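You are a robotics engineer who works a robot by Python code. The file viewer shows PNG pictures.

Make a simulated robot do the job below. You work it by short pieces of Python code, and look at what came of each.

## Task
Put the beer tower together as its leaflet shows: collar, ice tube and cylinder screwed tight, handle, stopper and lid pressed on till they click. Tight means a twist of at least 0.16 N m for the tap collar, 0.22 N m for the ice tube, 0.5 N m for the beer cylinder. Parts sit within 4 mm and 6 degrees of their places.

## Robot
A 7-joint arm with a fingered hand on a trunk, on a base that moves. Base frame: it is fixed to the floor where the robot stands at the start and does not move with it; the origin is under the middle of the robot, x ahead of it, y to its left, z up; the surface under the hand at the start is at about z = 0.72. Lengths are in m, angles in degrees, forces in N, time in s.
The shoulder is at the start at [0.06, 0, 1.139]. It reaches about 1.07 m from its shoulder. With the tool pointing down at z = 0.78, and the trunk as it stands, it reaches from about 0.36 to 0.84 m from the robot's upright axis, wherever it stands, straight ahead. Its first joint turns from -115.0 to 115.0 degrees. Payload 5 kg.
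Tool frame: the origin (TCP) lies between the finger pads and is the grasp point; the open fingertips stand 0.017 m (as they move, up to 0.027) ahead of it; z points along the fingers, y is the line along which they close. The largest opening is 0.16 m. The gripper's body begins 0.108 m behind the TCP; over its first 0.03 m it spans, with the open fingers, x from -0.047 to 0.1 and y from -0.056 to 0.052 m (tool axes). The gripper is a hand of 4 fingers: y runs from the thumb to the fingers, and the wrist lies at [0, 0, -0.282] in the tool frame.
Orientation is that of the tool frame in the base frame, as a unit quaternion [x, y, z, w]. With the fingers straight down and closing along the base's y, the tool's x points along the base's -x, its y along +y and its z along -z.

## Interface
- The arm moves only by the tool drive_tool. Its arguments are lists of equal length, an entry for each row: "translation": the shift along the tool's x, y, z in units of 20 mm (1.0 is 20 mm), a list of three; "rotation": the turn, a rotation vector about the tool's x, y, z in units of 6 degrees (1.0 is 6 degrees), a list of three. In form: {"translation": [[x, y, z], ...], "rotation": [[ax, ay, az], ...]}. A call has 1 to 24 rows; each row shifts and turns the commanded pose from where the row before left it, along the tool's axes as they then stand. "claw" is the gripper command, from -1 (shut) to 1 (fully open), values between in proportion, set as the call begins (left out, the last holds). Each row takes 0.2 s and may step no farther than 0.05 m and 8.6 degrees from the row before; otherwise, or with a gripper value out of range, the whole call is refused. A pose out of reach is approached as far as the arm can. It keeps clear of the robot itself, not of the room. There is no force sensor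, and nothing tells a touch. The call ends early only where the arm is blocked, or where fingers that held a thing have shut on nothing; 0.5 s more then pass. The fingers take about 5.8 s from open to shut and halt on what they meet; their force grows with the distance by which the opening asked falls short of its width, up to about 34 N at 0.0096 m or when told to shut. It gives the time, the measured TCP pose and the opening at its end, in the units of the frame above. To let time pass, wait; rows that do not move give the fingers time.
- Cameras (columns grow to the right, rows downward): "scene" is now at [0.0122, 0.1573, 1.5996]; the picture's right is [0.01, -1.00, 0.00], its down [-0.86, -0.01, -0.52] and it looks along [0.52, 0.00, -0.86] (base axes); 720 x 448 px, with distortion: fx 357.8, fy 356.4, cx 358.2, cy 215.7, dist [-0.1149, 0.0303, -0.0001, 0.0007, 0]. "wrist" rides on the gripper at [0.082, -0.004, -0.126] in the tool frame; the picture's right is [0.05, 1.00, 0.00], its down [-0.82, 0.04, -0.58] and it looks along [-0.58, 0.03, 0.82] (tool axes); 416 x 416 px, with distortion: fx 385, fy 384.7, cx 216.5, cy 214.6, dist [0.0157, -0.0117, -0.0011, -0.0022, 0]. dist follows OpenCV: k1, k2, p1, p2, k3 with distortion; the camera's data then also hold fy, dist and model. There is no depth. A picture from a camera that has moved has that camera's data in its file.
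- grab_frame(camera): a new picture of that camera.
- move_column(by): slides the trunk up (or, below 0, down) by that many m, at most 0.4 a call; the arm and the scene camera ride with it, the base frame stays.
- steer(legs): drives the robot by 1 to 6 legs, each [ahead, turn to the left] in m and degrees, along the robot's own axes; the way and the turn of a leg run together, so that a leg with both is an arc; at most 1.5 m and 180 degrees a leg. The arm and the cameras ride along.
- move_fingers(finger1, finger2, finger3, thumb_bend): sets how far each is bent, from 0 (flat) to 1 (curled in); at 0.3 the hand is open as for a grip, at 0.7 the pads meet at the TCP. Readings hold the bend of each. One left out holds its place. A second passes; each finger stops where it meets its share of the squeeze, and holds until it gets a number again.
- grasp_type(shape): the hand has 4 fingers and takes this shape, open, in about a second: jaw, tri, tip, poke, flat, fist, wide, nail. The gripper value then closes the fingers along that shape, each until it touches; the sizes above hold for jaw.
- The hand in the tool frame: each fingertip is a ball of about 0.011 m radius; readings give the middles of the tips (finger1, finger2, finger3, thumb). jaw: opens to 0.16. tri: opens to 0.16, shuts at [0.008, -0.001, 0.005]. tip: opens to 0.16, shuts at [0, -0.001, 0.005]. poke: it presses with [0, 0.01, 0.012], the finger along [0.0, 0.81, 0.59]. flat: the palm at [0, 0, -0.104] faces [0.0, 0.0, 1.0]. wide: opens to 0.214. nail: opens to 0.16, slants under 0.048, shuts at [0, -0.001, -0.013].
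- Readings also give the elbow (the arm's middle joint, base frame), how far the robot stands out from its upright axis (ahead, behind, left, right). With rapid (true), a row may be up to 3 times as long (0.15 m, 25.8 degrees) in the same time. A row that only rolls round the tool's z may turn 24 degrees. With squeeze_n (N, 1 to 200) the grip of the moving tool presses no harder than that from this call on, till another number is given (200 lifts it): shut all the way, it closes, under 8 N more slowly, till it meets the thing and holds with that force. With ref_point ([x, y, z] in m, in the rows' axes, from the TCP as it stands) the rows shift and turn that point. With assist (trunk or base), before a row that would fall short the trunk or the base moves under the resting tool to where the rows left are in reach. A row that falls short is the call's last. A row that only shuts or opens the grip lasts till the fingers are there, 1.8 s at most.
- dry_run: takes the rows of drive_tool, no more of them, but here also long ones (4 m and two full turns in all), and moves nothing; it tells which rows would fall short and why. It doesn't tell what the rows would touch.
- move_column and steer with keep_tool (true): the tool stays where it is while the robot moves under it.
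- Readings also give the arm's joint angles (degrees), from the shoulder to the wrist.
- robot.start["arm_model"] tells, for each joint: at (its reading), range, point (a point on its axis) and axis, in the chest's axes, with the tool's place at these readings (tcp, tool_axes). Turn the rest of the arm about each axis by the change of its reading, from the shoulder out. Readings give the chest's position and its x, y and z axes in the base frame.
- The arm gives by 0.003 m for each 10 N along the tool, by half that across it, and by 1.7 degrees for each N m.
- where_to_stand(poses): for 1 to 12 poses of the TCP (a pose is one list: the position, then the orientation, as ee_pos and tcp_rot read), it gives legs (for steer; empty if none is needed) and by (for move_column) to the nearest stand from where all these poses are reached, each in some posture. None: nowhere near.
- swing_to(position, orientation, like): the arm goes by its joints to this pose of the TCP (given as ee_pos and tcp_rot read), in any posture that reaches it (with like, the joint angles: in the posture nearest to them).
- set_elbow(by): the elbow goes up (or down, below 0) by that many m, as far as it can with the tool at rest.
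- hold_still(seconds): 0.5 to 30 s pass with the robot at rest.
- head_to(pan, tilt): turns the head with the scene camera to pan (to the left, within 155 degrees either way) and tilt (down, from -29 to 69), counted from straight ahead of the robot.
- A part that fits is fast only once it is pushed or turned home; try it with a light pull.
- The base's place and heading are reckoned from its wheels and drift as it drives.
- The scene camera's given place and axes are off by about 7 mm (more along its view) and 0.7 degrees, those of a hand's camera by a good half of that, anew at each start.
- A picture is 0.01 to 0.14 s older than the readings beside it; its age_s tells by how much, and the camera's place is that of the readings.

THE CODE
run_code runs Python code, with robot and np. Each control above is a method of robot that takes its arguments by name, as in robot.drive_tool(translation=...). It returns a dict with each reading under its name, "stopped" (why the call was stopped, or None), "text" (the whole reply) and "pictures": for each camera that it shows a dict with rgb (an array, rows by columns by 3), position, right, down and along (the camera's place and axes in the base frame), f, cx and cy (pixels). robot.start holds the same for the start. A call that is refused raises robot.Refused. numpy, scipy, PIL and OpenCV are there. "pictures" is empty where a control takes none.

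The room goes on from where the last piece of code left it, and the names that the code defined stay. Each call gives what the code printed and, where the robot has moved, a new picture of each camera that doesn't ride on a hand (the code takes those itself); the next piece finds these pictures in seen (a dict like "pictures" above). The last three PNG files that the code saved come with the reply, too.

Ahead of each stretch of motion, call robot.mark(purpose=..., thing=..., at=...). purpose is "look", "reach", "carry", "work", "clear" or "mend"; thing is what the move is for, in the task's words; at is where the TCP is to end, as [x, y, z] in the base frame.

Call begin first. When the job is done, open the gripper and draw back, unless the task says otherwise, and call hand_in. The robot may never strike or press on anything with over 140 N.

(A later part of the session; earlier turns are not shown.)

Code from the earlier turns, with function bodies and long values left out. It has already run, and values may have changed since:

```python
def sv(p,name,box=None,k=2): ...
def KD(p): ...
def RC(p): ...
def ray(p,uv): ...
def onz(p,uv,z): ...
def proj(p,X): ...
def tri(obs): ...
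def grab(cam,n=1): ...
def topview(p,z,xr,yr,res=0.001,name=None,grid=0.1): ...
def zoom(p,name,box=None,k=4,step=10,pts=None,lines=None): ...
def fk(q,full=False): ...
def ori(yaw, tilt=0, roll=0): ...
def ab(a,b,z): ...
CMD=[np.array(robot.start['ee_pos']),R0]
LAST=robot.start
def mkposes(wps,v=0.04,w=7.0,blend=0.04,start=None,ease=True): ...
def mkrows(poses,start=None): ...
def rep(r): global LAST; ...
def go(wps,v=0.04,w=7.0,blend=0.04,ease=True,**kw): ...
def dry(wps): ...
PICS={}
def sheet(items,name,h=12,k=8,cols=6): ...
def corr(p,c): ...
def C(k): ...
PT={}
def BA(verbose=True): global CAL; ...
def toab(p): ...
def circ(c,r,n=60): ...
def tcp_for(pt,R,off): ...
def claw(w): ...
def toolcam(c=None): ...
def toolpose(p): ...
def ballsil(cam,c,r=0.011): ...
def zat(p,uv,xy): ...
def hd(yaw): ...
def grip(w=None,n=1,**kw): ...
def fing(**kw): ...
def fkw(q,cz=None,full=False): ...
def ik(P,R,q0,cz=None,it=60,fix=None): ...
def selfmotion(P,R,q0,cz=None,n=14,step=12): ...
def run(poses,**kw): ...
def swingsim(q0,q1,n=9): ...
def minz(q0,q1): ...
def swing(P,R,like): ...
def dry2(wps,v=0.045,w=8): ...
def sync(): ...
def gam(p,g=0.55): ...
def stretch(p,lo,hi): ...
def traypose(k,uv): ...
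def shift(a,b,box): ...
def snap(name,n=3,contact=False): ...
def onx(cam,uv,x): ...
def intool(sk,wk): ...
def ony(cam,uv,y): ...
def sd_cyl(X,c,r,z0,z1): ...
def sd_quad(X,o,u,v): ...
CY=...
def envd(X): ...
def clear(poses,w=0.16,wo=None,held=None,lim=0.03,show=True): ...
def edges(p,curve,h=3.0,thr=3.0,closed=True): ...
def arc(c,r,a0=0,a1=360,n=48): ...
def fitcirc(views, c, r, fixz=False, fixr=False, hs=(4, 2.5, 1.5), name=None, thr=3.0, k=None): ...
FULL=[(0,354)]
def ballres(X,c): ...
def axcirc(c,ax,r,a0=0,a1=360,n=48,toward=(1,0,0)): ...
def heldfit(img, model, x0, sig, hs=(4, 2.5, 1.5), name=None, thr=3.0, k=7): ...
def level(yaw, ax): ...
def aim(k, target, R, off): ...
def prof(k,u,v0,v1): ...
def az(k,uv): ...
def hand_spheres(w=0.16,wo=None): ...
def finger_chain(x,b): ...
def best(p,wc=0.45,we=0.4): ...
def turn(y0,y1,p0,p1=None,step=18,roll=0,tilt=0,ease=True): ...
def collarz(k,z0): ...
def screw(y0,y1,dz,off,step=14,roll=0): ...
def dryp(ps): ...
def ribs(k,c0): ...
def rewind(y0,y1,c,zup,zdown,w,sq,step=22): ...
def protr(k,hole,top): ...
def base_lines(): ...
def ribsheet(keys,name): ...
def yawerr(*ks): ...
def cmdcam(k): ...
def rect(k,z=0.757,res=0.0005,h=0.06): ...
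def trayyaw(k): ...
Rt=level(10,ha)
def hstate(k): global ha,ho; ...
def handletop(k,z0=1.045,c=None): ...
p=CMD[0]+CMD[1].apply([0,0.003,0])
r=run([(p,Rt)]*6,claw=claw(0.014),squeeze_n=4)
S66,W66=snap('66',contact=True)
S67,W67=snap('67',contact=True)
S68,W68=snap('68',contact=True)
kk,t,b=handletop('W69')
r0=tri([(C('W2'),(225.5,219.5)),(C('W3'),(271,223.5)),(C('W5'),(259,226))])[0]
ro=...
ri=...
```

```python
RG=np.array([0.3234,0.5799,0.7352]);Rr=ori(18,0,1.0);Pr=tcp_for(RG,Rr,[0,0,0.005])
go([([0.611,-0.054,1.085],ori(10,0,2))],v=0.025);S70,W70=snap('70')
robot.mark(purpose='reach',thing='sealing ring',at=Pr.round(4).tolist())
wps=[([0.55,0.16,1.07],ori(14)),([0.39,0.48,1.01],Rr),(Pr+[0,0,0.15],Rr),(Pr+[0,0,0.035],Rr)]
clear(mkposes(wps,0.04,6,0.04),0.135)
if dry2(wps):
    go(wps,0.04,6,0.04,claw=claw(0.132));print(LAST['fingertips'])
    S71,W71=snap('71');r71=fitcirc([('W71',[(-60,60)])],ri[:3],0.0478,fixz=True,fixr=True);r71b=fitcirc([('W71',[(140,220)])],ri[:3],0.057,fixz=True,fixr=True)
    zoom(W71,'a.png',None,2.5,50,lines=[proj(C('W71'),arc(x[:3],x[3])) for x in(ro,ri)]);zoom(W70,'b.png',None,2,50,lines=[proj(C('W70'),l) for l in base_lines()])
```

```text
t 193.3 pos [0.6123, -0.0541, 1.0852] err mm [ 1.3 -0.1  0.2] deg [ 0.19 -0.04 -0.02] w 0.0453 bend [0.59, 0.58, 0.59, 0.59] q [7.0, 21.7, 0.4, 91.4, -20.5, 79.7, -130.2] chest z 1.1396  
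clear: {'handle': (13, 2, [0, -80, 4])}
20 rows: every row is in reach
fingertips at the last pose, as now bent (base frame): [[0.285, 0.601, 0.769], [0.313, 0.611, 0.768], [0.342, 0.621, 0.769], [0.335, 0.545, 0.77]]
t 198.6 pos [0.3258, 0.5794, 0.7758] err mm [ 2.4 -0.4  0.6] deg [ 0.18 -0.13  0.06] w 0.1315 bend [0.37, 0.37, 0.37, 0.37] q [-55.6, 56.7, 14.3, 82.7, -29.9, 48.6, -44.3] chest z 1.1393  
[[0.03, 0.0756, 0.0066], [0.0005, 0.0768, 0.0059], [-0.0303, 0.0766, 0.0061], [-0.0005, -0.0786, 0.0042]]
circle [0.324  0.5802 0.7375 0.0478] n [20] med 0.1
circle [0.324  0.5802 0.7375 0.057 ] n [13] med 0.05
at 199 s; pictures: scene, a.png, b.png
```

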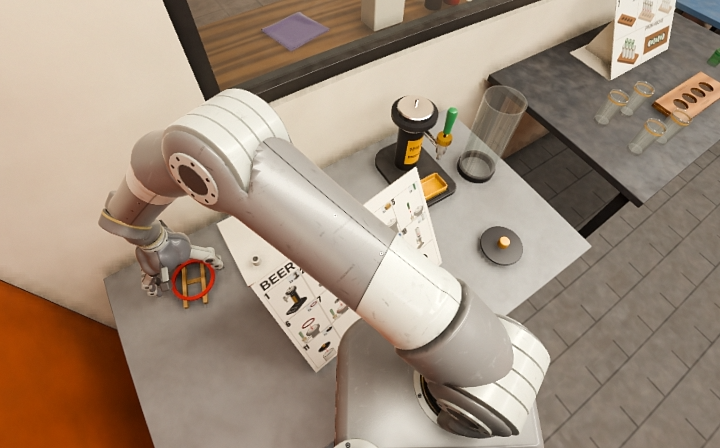

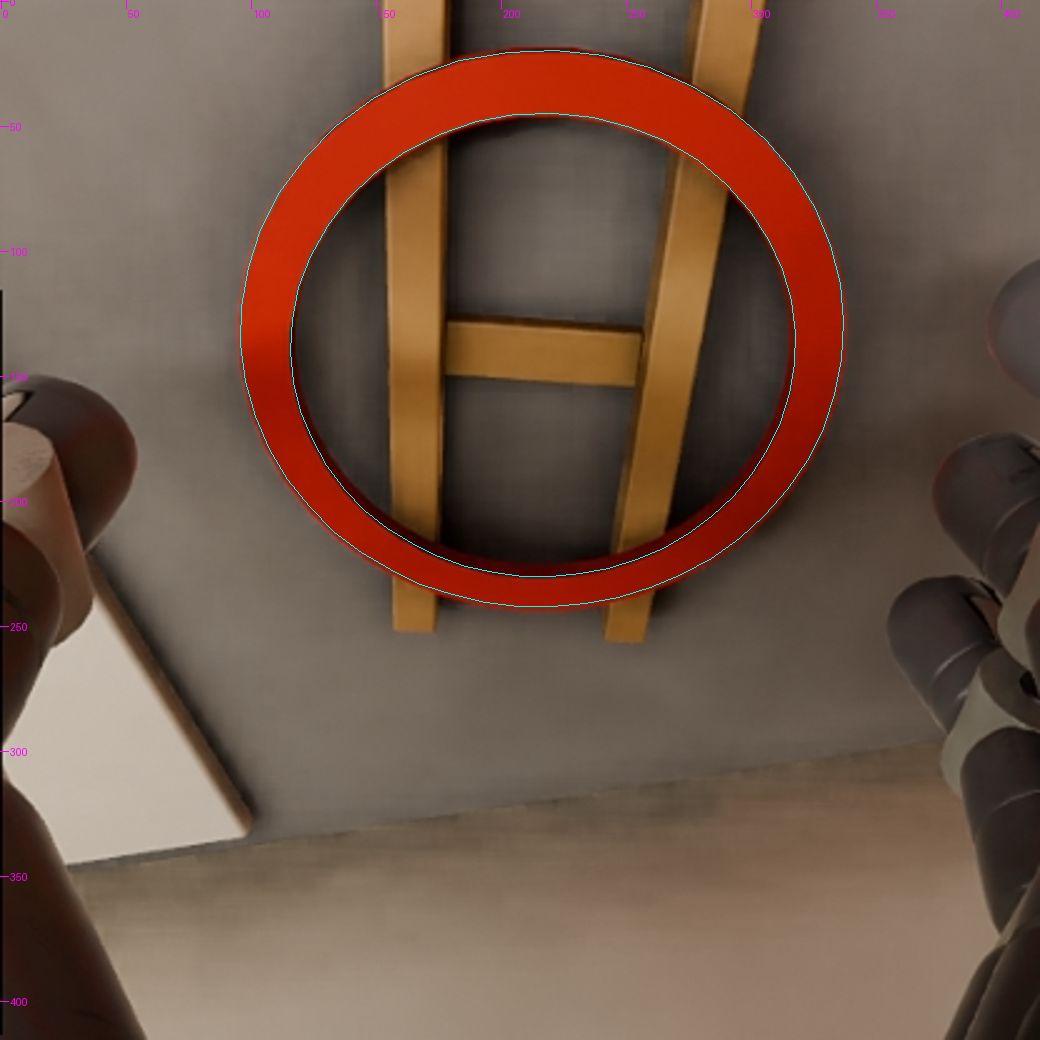

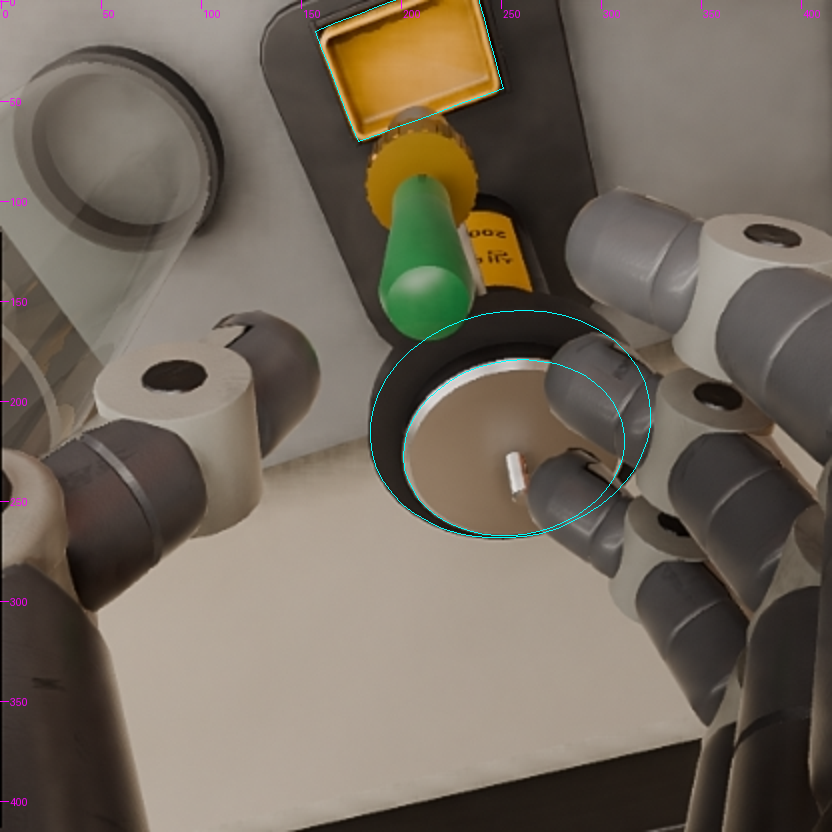

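```python
Pr=Pr+[-0.0005,0.0003,0]
go([(Pr,Rr)],v=0.015,claw=claw(0.126))
grip(0.101,squeeze_n=6)
S72,W72=snap('72')
robot.mark(purpose='carry',thing='sealing ring',at=[0.7145,0.009,0.959])
go([(Pr+[0,0,0.04],Rr)],v=0.014);print(LAST['fingertips'])
S73,W73=snap('73')
RM=[(0,.0478,[(-80,80)]),(0,.057,[(125,235)])]
rgo,rga=heldfit(W73,RM,[0,0,0.0025,0,-0.017],[.003,.003,.003,.05,.05],hs=(7,4,2,1.5),name='a.png')
```

```text
t 200.0 pos [0.3247, 0.5806, 0.7401] err mm [ 1.8  0.5 -0.1] deg [ 0.2  -0.24  0.06] w 0.1267 bend [0.38, 0.38, 0.38, 0.39] q [-56.2, 60.4, 13.8, 81.3, -30.0, 45.9, -42.9] chest z 1.1393  
t 201.3 pos [0.3247, 0.5805, 0.7402] err mm [1.8 0.4 0. ] deg [-0.03 -0.28  0.06] w 0.1043 bend [0.46, 0.43, 0.46, 0.43] q [-56.2, 60.4, 13.7, 81.4, -30.0, 45.8, -42.9] chest z 1.1392  
  tips [[0.0306, 0.0592, 0.0071], [0.0, 0.0639, 0.0064], [-0.0299, 0.0581, 0.0077], [0.0, -0.0677, 0.0052]]
t 202.8 pos [0.3238, 0.5807, 0.7803] err mm [0.9 0.6 0.1] deg [ 0.2  -0.24 -0.06] w 0.1021 bend [0.46, 0.43, 0.46, 0.43] q [-55.6, 56.1, 14.5, 83.0, -30.1, 49.0, -44.2] chest z 1.1392  
[[0.0306, 0.0592, 0.0071], [0.0, 0.0639, 0.0064], [-0.0299, 0.0581, 0.0077], [0.0005, -0.0682, 0.0037]]
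held [ 0.0002 -0.0016  0.0026] lean [ 0.3351 -0.3921] [(26, 0.0, 0.18), (22, -0.01, 0.1)]
at 203 s; pictures: scene, a.png
```

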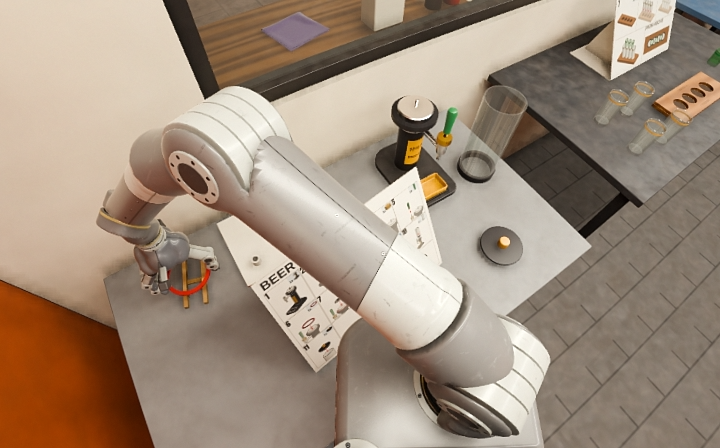

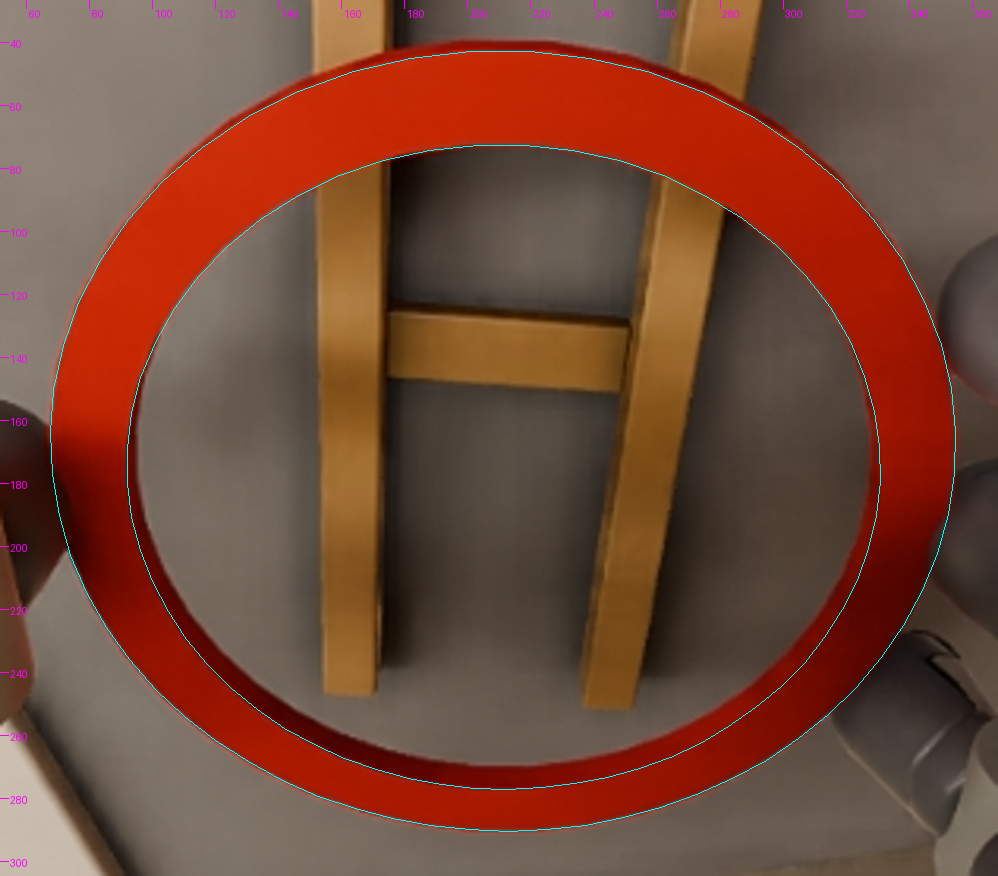

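```python
AX=np.array([0.7143,0.009,0.]);Rt=level(28,rga);Pt=tcp_for(AX+[0,0,0.976],Rt,rgo)
wps=[([0.345,0.55,0.95],level(20,rga)),([0.42,0.46,1.035],level(22,rga)),([0.66,0.10,1.04],Rt),(Pt+[0,0,0.05],Rt),(Pt,Rt)]
clear(mkposes(wps,0.038,6,0.03),0.11,held=[np.r_[q,.003] for q in axcirc(rgo,rga,.055,n=16)])
if dry2(wps):
    go(wps,0.038,6,0.03);print(LAST['fingertips'])
    S74,W74=snap('74');rgo,rga=heldfit(W74,RM,np.r_[rgo,rga[:2]],[.003,.003,.003,.05,.05])
    b74=fitcirc([('W74',[(100,260)])],AX+[0,0,0.961],0.0443,fixz=True,hs=(4,3,1.5))
    zoom(gam(W74,.8),'a.png',(40,0,390,320),3,20,lines=[proj(C('W74'),arc(b74[:3],b74[3]))],pts=proj(C('W74'),[AX+[0,0,.961],AX+[0,0,.9872]]))
```

```text
clear: {'head': (17, 25, [0, -68, 4]), 'boss': (11, 25, [0, -68, 4])}
21 rows: every row is in reach
fingertips at the last pose, as now bent (base frame): [[0.661, 0.049, 0.972], [0.685, 0.067, 0.973], [0.715, 0.076, 0.972], [0.748, -0.05, 0.974]]
t 208.1 pos [0.7115, 0.0144, 1.0176] err mm [0.1 0.1 1.8] deg [ 0.05 -0.22  0.02] w 0.1003 bend [0.46, 0.44, 0.47, 0.43] q [3.8, 38.9, 7.7, 74.2, -27.2, 79.1, -136.4] chest z 1.1394  
t 209.0 pos [0.7131, 0.0106, 0.9773] err mm [-0.6  0.2 -1.4] deg [-0.09 -0.14  0.02] w 0.1003 bend [0.46, 0.44, 0.47, 0.43] q [4.2, 41.4, 7.9, 76.1, -26.0, 73.8, -134.3] chest z 1.1394  
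[[0.0299, 0.0575, 0.0071], [-0.0003, 0.0633, 0.0065], [-0.0298, 0.0574, 0.0066], [-0.0001, -0.0696, 0.0042]]
held [ 0.0002 -0.002   0.0025] lean [ 0.3704 -0.7773] [(28, -0.0, 0.14), (22, -0.03, 0.1)]
circle [0.7131 0.0085 0.961  0.0459] n [26] med 0.09
at 209 s; pictures: scene, a.png
```

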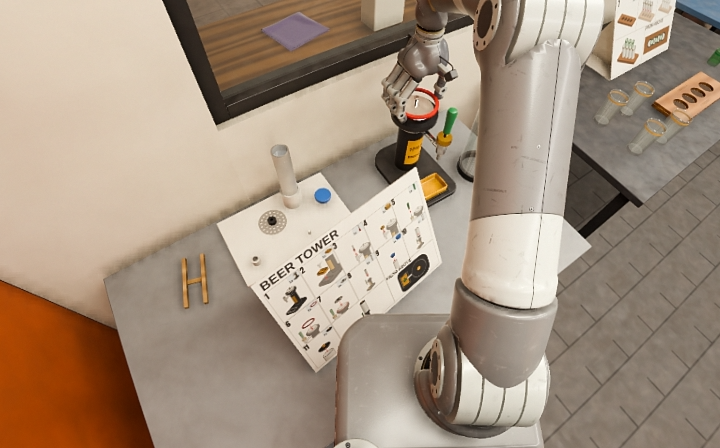

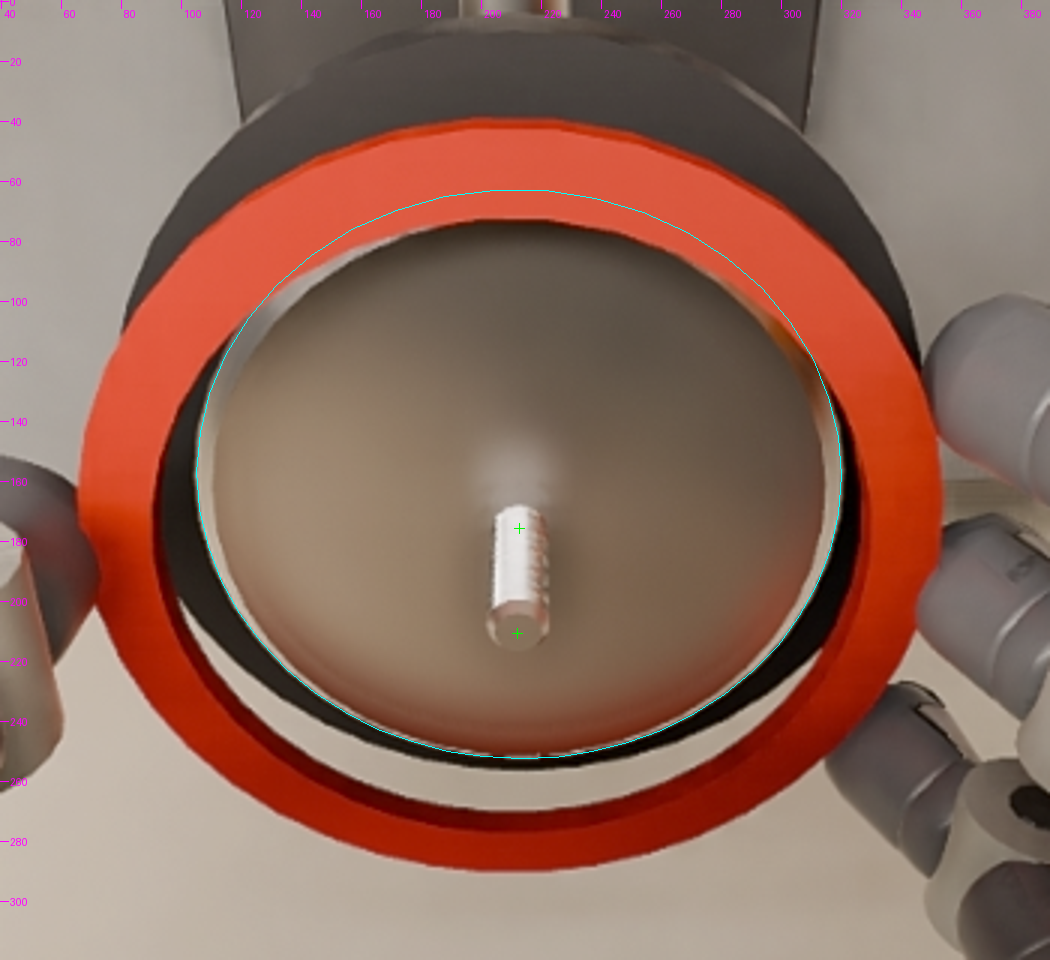

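```python
b74=fitcirc([('W74',[(60,300)])],AX+[0,0,0.9585],0.0466,fixz=True,hs=(2,1.5));s74=fitcirc([('W74',FULL)],AX+[0,0,.9872],0.003,fixz=True,hs=(2,1.5))
A74=(b74[:3]+s74[:3])/2*[1,1,0];Rt=level(28,rga);P0=aim('W74',A74+[0,0,0.9577],Rt,rgo);print(P0)
go([(P0,Rt)],v=0.005);S75,W75=snap('75',contact=True)
robot.mark(purpose='clear',thing='sealing ring',at=[0.7143,0.009,1.03])
grip(0.128);S76,W76=snap('76')
go([(AX+[0,0,1.03],ori(26))],v=0.025);S77,W77=snap('77')
zoom(gam(W76,.8),'a.png',(40,0,390,320),3,20,lines=[proj(C('W76'),arc(A74+[0,0,.950],.057))]);zoom(gam(W77,.8),'b.png',(40,0,390,320),3,20,lines=[proj(C('W77'),arc(A74+[0,0,.950],.057))])
```

```text
circle [0.7142 0.0091 0.9585 0.0468] n [40] med 0.11
circle [0.7142 0.009  0.9872 0.003 ] n [51] med 0.16
[0.7132 0.011  0.9615]
t 210.7 pos [0.7145, 0.0111, 0.9621] err mm [1.3 0.1 0.6] deg [ 0.06 -0.4   0.01] w 0.1003 bend [0.46, 0.44, 0.47, 0.43] q [4.6, 42.5, 8.2, 76.6, -25.2, 71.7, -133.9] chest z 1.1393  
t 212.1 pos [0.7145, 0.0111, 0.9622] err mm [1.3 0.1 0.7] deg [ 0.06 -0.4   0.01] w 0.1272 bend [0.38, 0.38, 0.38, 0.38] q [4.6, 42.5, 8.2, 76.6, -25.2, 71.8, -133.9] chest z 1.1393  
  tips [[0.0311, 0.0735, 0.0069], [0.0006, 0.0754, 0.0063], [-0.0301, 0.0746, 0.0077], [0.0008, -0.0766, 0.0042]]
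t 213.5 pos [0.7164, 0.0081, 1.0293] err mm [ 2.1 -0.9 -0.7] deg [0.22 0.05 0.02] w 0.1271 bend [0.38, 0.38, 0.38, 0.38] q [3.9, 39.2, 7.5, 71.9, -28.3, 81.9, -136.0] chest z 1.1393
at 213 s; pictures: scene, a.png, b.png
```

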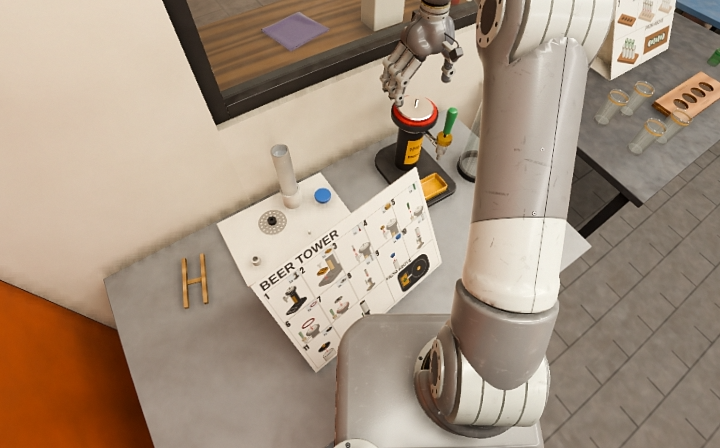

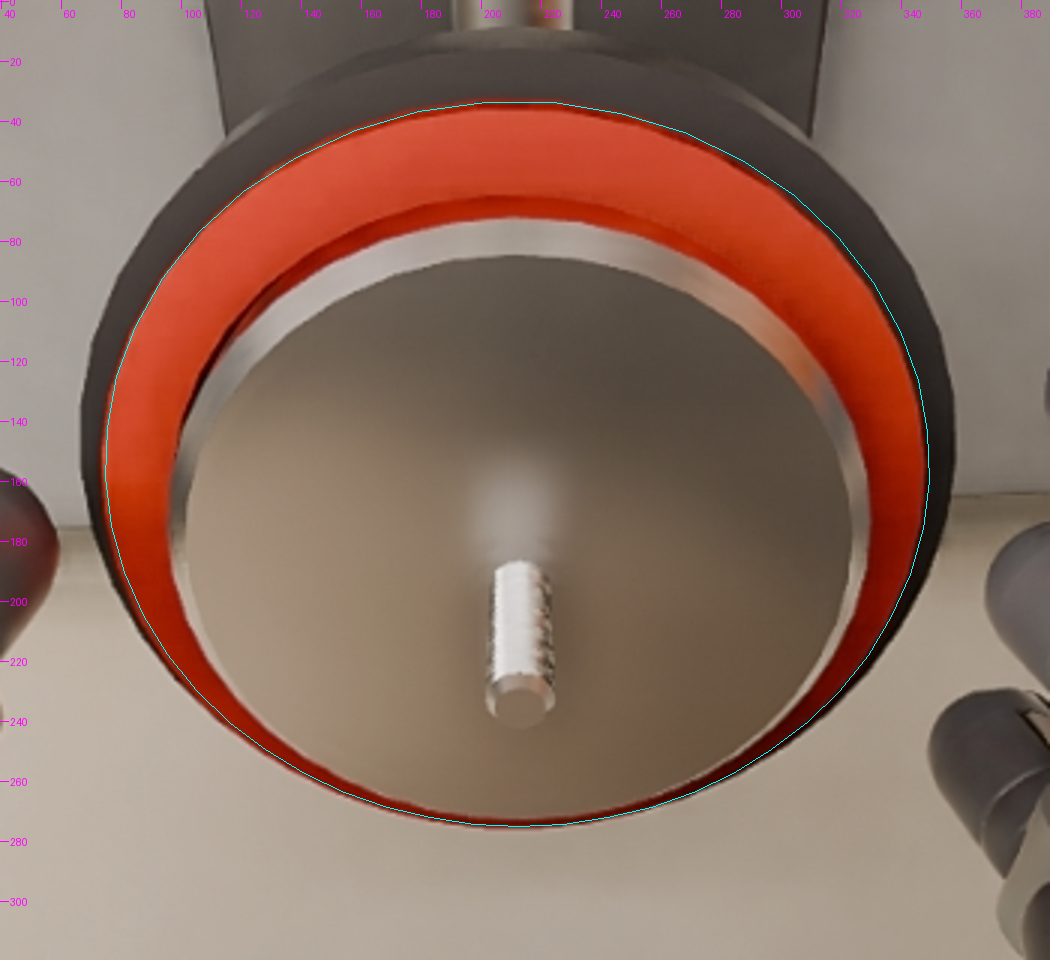

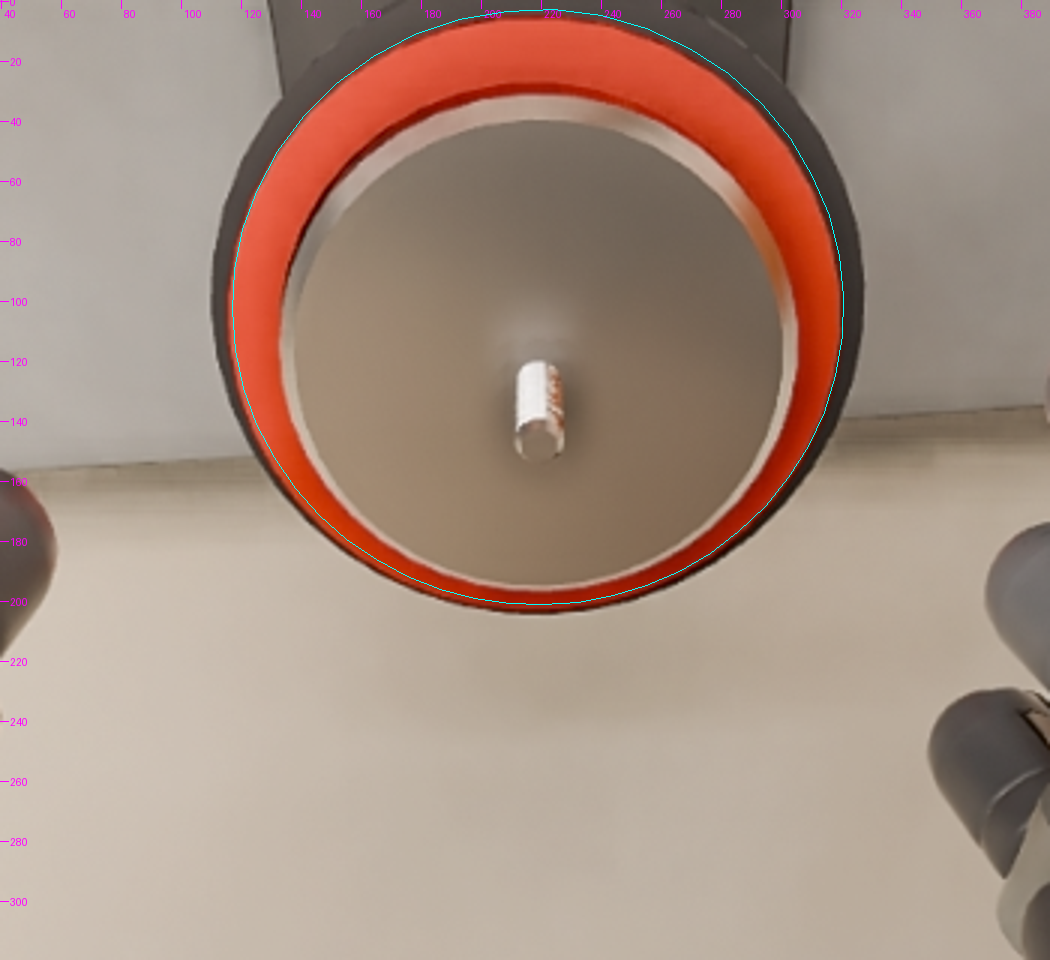

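```python
SP=PT['strainer'].copy()
sh=fitcirc([('W1',[(100,260)]),('W2',[(100,260)])],SP,0.011,name='a.png');sd=fitcirc([('W1',[(100,260)]),('W2',[(100,260)])],[SP[0],SP[1],0.73],0.04,name='b.png')
print(zat(C('W3'),(61,236),SP),zat(C('W3'),(61,224.5),SP))
for yaw in range(-130,60,15):
    m=clear([(np.array([SP[0],SP[1],0.746+s]),ori(yaw)) for s in(0,.04,.08,.12,.16)],0.036,show=False);print(yaw,{k:round(float(v)*1000) for k,v in m.items() if v<0.04 and k not in('table','strainer')})
```

```text
circle [0.4995 0.394  0.7422 0.0121] n [26, 26] med 0.13
circle [0.4993 0.3939 0.7299 0.0403] n [26, 26] med 0.19
[0.4988 0.4013 0.743 ] [0.4991 0.3993 0.7289]
-130 {'wall': 19, 'tube': 0, 'holder': -2}
-115 {'wall': 29, 'tube': 0, 'holder': -2}
-100 {'tube': -8, 'holder': -9}
-85 {'tube': -6, 'holder': -9}
-70 {'tube': 6, 'holder': 1}
-55 {'tube': 3, 'holder': 14}
-40 {'tube': -6, 'holder': 23}
-25 {'tube': -6, 'holder': 33}
-10 {'tube': 3}
5 {'tube': 12, 'holder': 28}
20 {'tube': 8, 'holder': 14}
35 {'tube': 3, 'holder': 2}
50 {'tube': -6, 'holder': -5}
at 213 s; pictures: a.png, b.png
```

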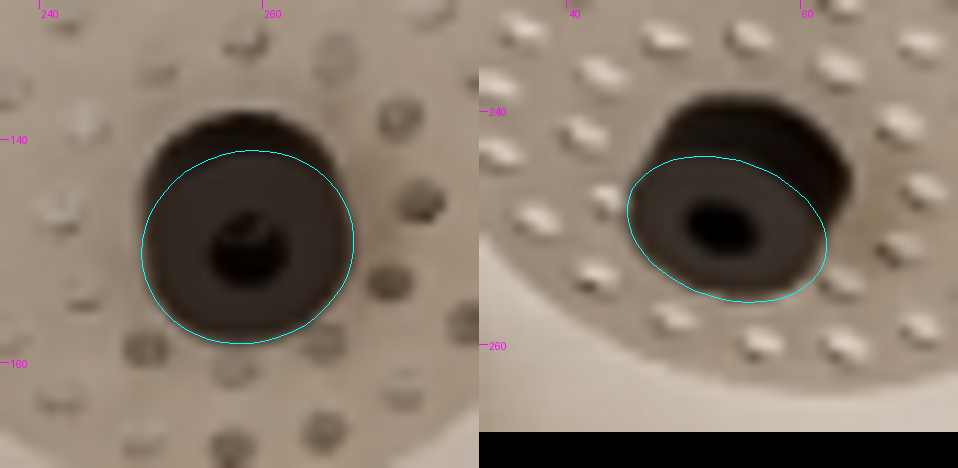

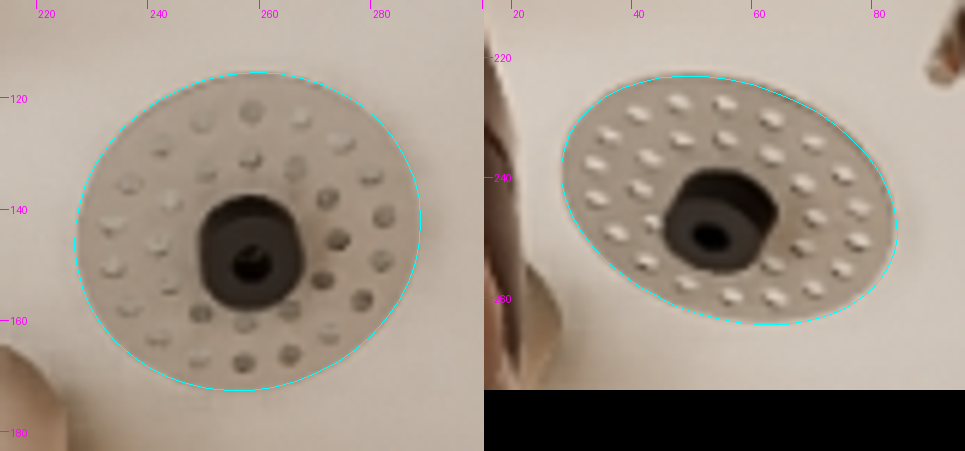

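```python
CY.pop('strainer',None);Rs=ori(7,0,0.5);Ps=np.array([0.4995,0.394,0.746])
robot.mark(purpose='reach',thing='strainer',at=Ps.tolist())
wps=[([0.655,0.11,1.04],ori(22)),([0.50,0.385,1.02],Rs),(Ps+[-0.012,0.008,0.19],Rs),(Ps+[0,0,0.03],Rs)]
clear(mkposes(wps,0.04,6,0.035),0.04)
if dry2(wps):
    go(wps,0.04,6,0.035,claw=claw(0.036),squeeze_n=9);print(LAST['fingertips'])
    S78,W78=snap('78');a=fitcirc([('W78',[(100,260)])],sh[:3],0.012,fixz=True);b=fitcirc([('W78',[(-100,-10)])],sd[:3],0.0403,fixz=True,fixr=True);c=fitcirc([('W78',[(-70,70)])],sd[:3],a[3],fixz=True,fixr=True)
    print(zat(C('W78'),proj(C('W78'),a[:3]),c))
    zoom(gam(W78,.8),'a.png',(100,30,340,270),4,20,lines=[proj(C('W78'),arc(x[:3],x[3])) for x in(a,b,c)])
```

```text
clear: {'tube': (11, 18, [-20, -33, -145]), 'stud': (29, 0, [0, -33, 4])}
16 rows: every row is in reach
fingertips at the last pose, as now bent (base frame): [[0.462, 0.464, 0.77], [0.491, 0.468, 0.771], [0.521, 0.471, 0.77], [0.51, 0.317, 0.771]]
t 217.7 pos [0.501, 0.3935, 0.7761] err mm [ 1.5 -0.5  0.1] deg [ 0.09 -0.26  0.11] w 0.0358 bend [0.61, 0.61, 0.61, 0.61] q [-34.7, 51.4, 9.4, 93.0, -22.9, 41.8, -57.6] chest z 1.139  
[[0.0299, 0.0289, 0.0065], [0.0005, 0.029, 0.0063], [-0.0311, 0.0295, 0.0064], [0.0, -0.031, 0.0048]]
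circle [0.4999 0.3933 0.7422 0.0121] n [26] med 0.07
circle [0.4995 0.3934 0.7299 0.0403] n [8] med 0.06
circle [0.5002 0.3934 0.7299 0.0121] n [23] med 0.08
[0.5002 0.3934 0.7418]
at 218 s; pictures: scene, a.png
```

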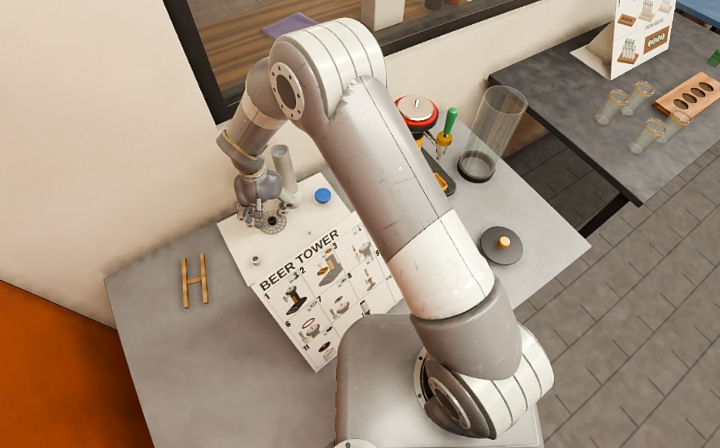

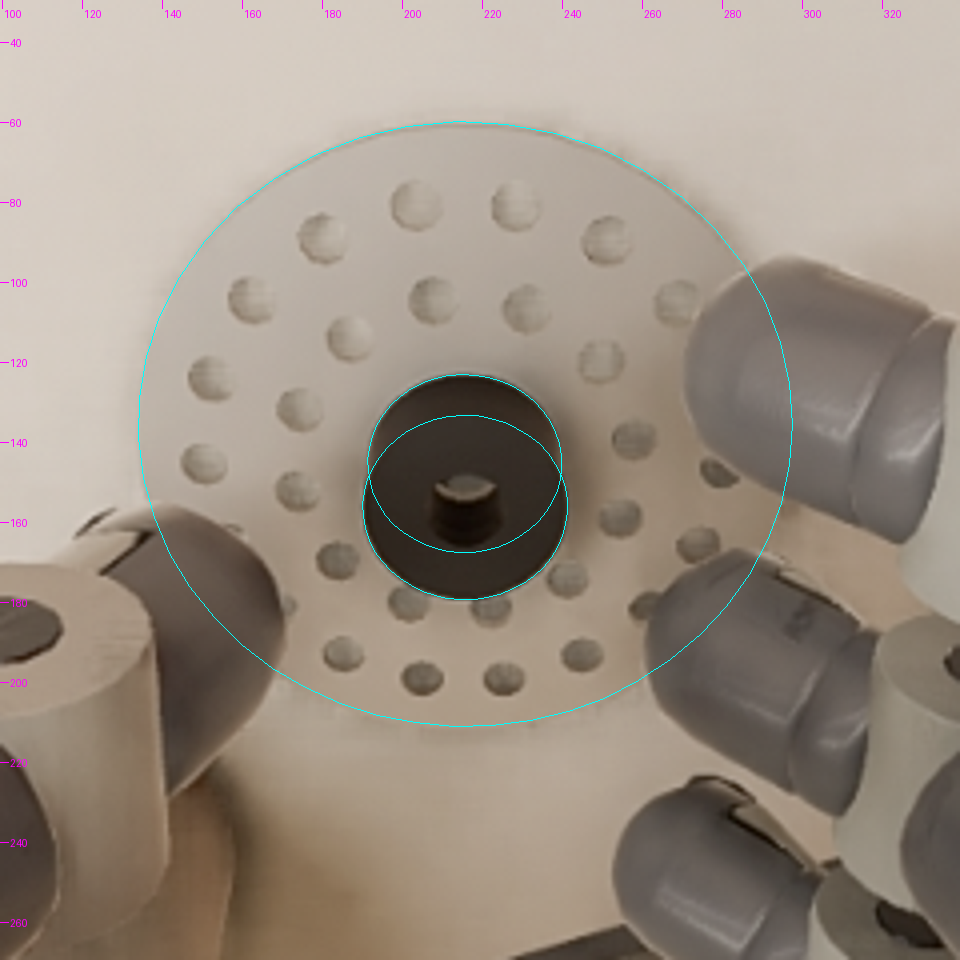

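```python
Ps=np.array([0.4992,0.3937,0.7455]);Rs=ori(7,0,1.0)
go([(Ps,Rs)],v=0.012,claw=claw(0.029))
grip(0.016,squeeze_n=8);S79,W79=snap('79',contact=True)
robot.mark(purpose='carry',thing='strainer',at=[0.7143,0.009,0.98])
go([(Ps+[-0.003,0.002,0.04],Rs)],v=0.012);print(LAST['fingertips'])
S80,W80=snap('80')
SM=[(0,.0121,[(140,220)]),(.012,.0121,[(-60,50)]),(.012,.0403,[(-65,12)])]
sto,sta=heldfit(W80,SM,[0,0,0.004,0,-0.017],[.003,.003,.003,.05,.05],hs=(7,4,2,1.5),name='a.png');zoom(gam(W79,.8),'b.png',(100,30,340,290),3.5,20)
```

```text
t 218.9 pos [0.501, 0.3945, 0.7485] err mm [1.8 0.8 3. ] deg [-0.06 -0.41  0.11] w 0.0291 bend [0.63, 0.63, 0.63, 0.63] q [-34.8, 54.3, 9.2, 92.4, -22.6, 39.0, -56.5] chest z 1.1392  
t 220.2 pos [0.5013, 0.3937, 0.748] err mm [2.1 0.  2.5] deg [-0.06 -0.41  0.11] w 0.0216 bend [0.66, 0.65, 0.67, 0.65] q [-34.7, 54.3, 9.2, 92.4, -22.6, 38.8, -56.6] chest z 1.139  
  tips [[0.0305, 0.018, 0.0055], [-0.0004, 0.0207, 0.006], [-0.0307, 0.0174, 0.0047], [-0.0003, -0.0207, 0.0024]]
t 221.9 pos [0.497, 0.3949, 0.7854] err mm [ 0.8 -0.8 -0.1] deg [ 0.06 -0.4   0.11] w 0.0153 bend [0.66, 0.66, 0.66, 0.66] q [-35.1, 49.8, 9.0, 94.2, -21.4, 41.8, -58.5] chest z 1.1377  
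[[0.0298, 0.0185, 0.0062], [-0.0005, 0.0178, 0.0065], [-0.0296, 0.0185, 0.0061], [0.0001, -0.0198, 0.004]]
held [-0.0002  0.0005  0.0069] lean [ 0.1118 -1.2275] [(1, -0.56, 0.56), (6, 0.26, 0.47), (2, -0.48, 0.48)]
at 222 s; pictures: scene, a.png, b.png
```

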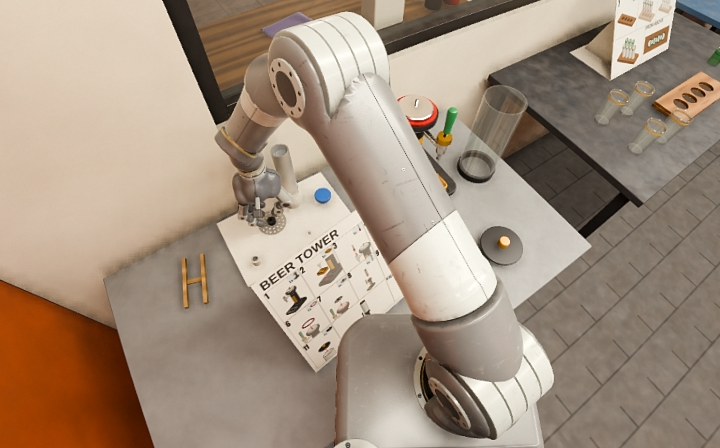

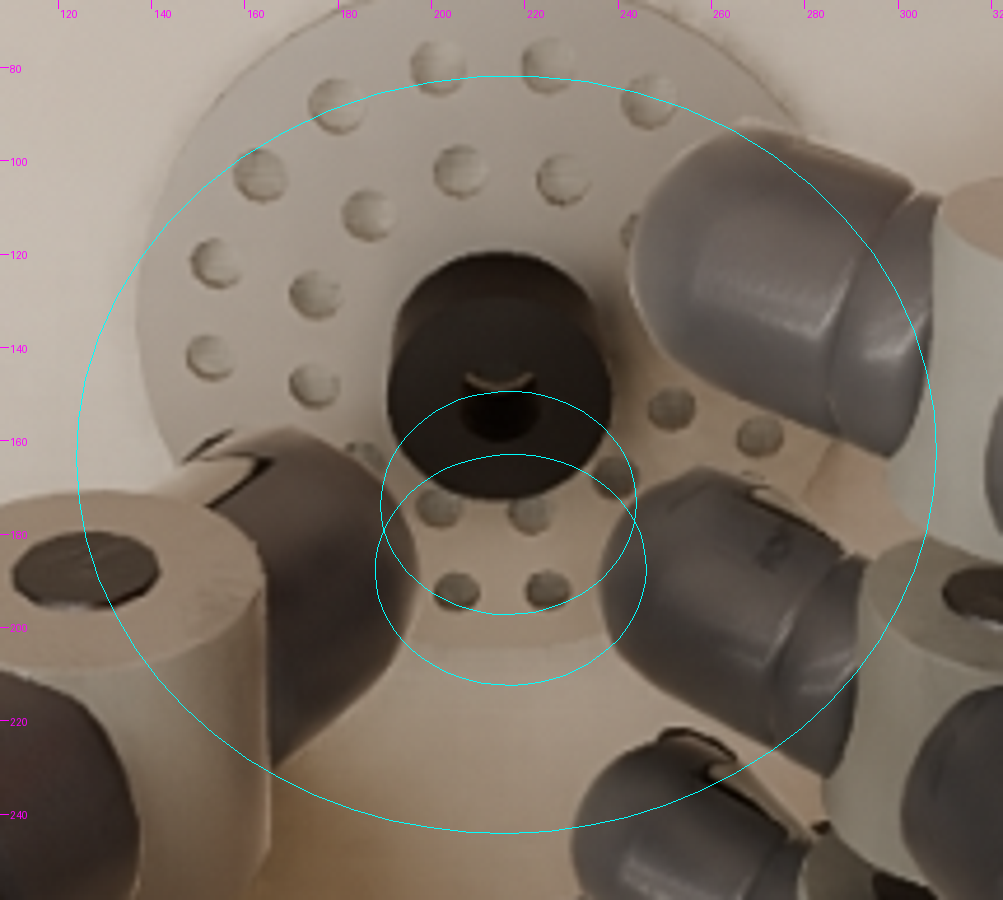

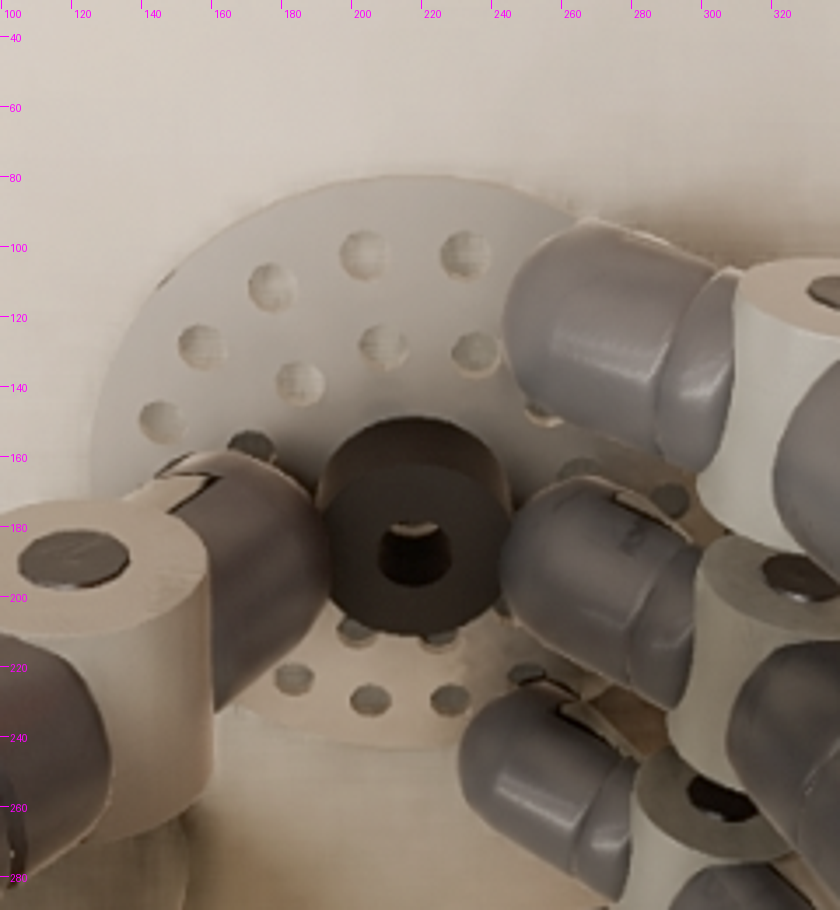

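```python
robot.mark(purpose='mend',thing='strainer',at=[0.4995,0.3937,0.74])
r=rep(robot.grasp_type(shape='nail'));print(r['fingertips'])
Rs=ori(7,0,0)
go([([0.4987,0.3937,0.765],Rs)],v=0.006,claw=claw(0.034),squeeze_n=6);print(LAST['fingertips'])
S81,W81=snap('81');zoom(gam(W81,.7),'a.png',(60,60,380,340),3.5,20,lines=[ballsil(toolcam(),LAST['fingertips'][1]),ballsil(toolcam(),LAST['fingertips'][3],.013)])
```

```text
t 222.8 pos [0.4972, 0.3952, 0.785] err mm [ 1.  -0.5 -0.5] deg [ 0.04 -0.17  0.11] w 0.1593 bend [0.11, 0.31, 0.11, 0.32] q [-35.1, 49.8, 9.0, 94.1, -21.4, 41.8, -58.5] chest z 1.1377  
[[0.0301, 0.1141, -0.0062], [-0.0002, 0.088, 0.0069], [-0.03, 0.1149, -0.0053], [-0.0005, -0.087, 0.0062]]
t 224.5 pos [0.5003, 0.3937, 0.7642] err mm [ 1.6  0.  -0.8] deg [ 0.01 -0.11  0.22] w 0.0677 bend [0.02, 0.63, 0.02, 0.49] q [-35.8, 52.6, 8.2, 92.5, -22.0, 41.3, -57.8] chest z 1.1377  
[[0.0302, 0.1238, -0.0148], [0.0, 0.033, -0.0102], [-0.0301, 0.1242, -0.0157], [0.0, -0.0543, 0.0039]]
at 226 s; pictures: scene, a.png
```

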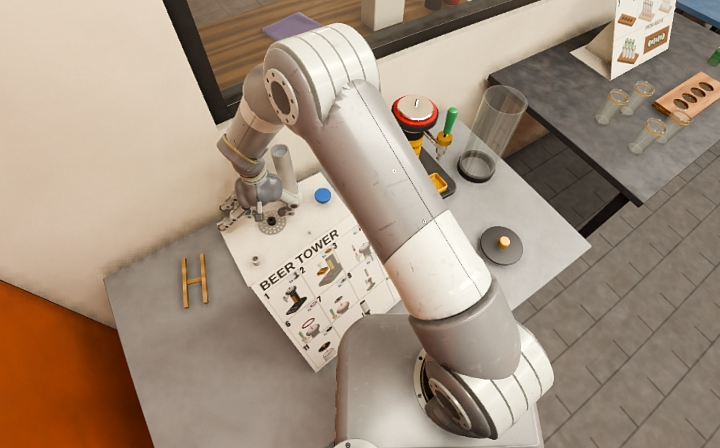

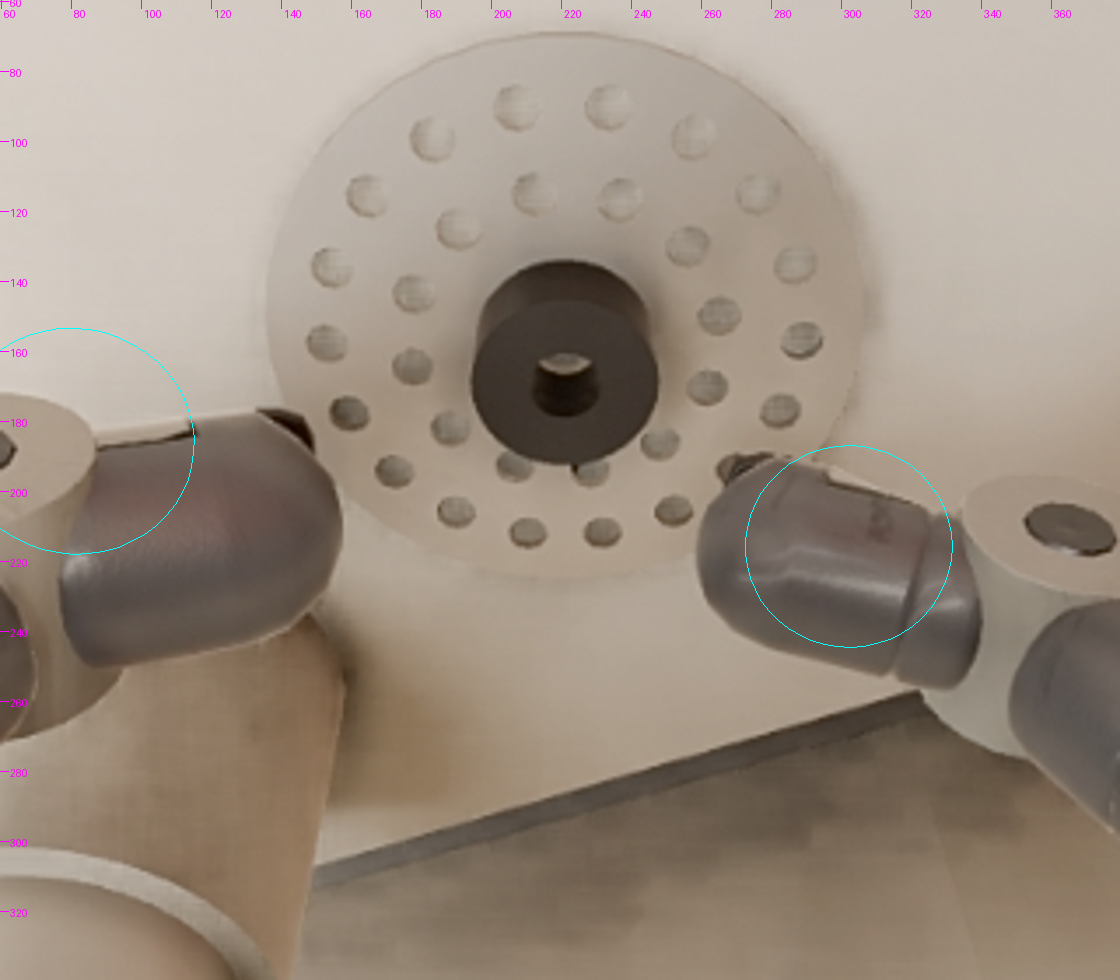

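```python
import inspect
print(CMD)
snap('82')
print(LAST['text'])
```

```text
[array([0.4987, 0.3937, 0.765 ]), Rotation.from_matrix(array([[-0.9925, -0.1219, -0.    ],
                            [-0.1219,  0.9925,  0.    ],
                            [ 0.    ,  0.    , -1.    ]]))]
time: 224.5
ee_pos: [0.5003, 0.3937, 0.7642]
tcp_rot: [-0.063, 0.998, 0.0, 0.001]
gripper_width: 0.0677
shape: nail
bend: [0.02, 0.63, 0.02, 0.49]
fingertips: [[0.0302, 0.1238, -0.0148], [0.0, 0.033, -0.0102], [-0.0301, 0.1242, -0.0157], [0.0, -0.0543, 0.0039]]
joint angles: [-35.8, 52.6, 8.2, 92.5, -22.0, 41.3, -57.8]
elbow: [0.3243, 0.1983, 1.342]
joints allow a turn about the tool's z of: [300.0, -140.0]
trunk travel left (down, up): [-0.748, 0.242]
robot x, y, heading: [0.0002, 0.0005, -0.2]
stands out: [0.565, 0.302, 0.536, 0.345]
chest position: [-0.0003, 0.0011, 1.1377]
chest axes: [[1.0, 0.0, 0.0], [0.0, 1.0, -0.0003], [0.0, 0.0003, 1.0]]
head pan, tilt: [0.5, 58.8]
at 226 s; pictures: none, as the robot has not moved
```

```python
r=robot.grab_frame(camera='wrist')
print({k:v for k,v in r.items() if k not in('pictures',)})
zoom(PICS['W82'],'a.png',box=(100,100,340,340),k=4,step=20)
zoom(PICS['S82'],'b.png',k=2,step=40)
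```

```text
{'stopped': None, 'text': 'taken', 'taken': ''}
at 226 s; pictures: a.png, b.png
```

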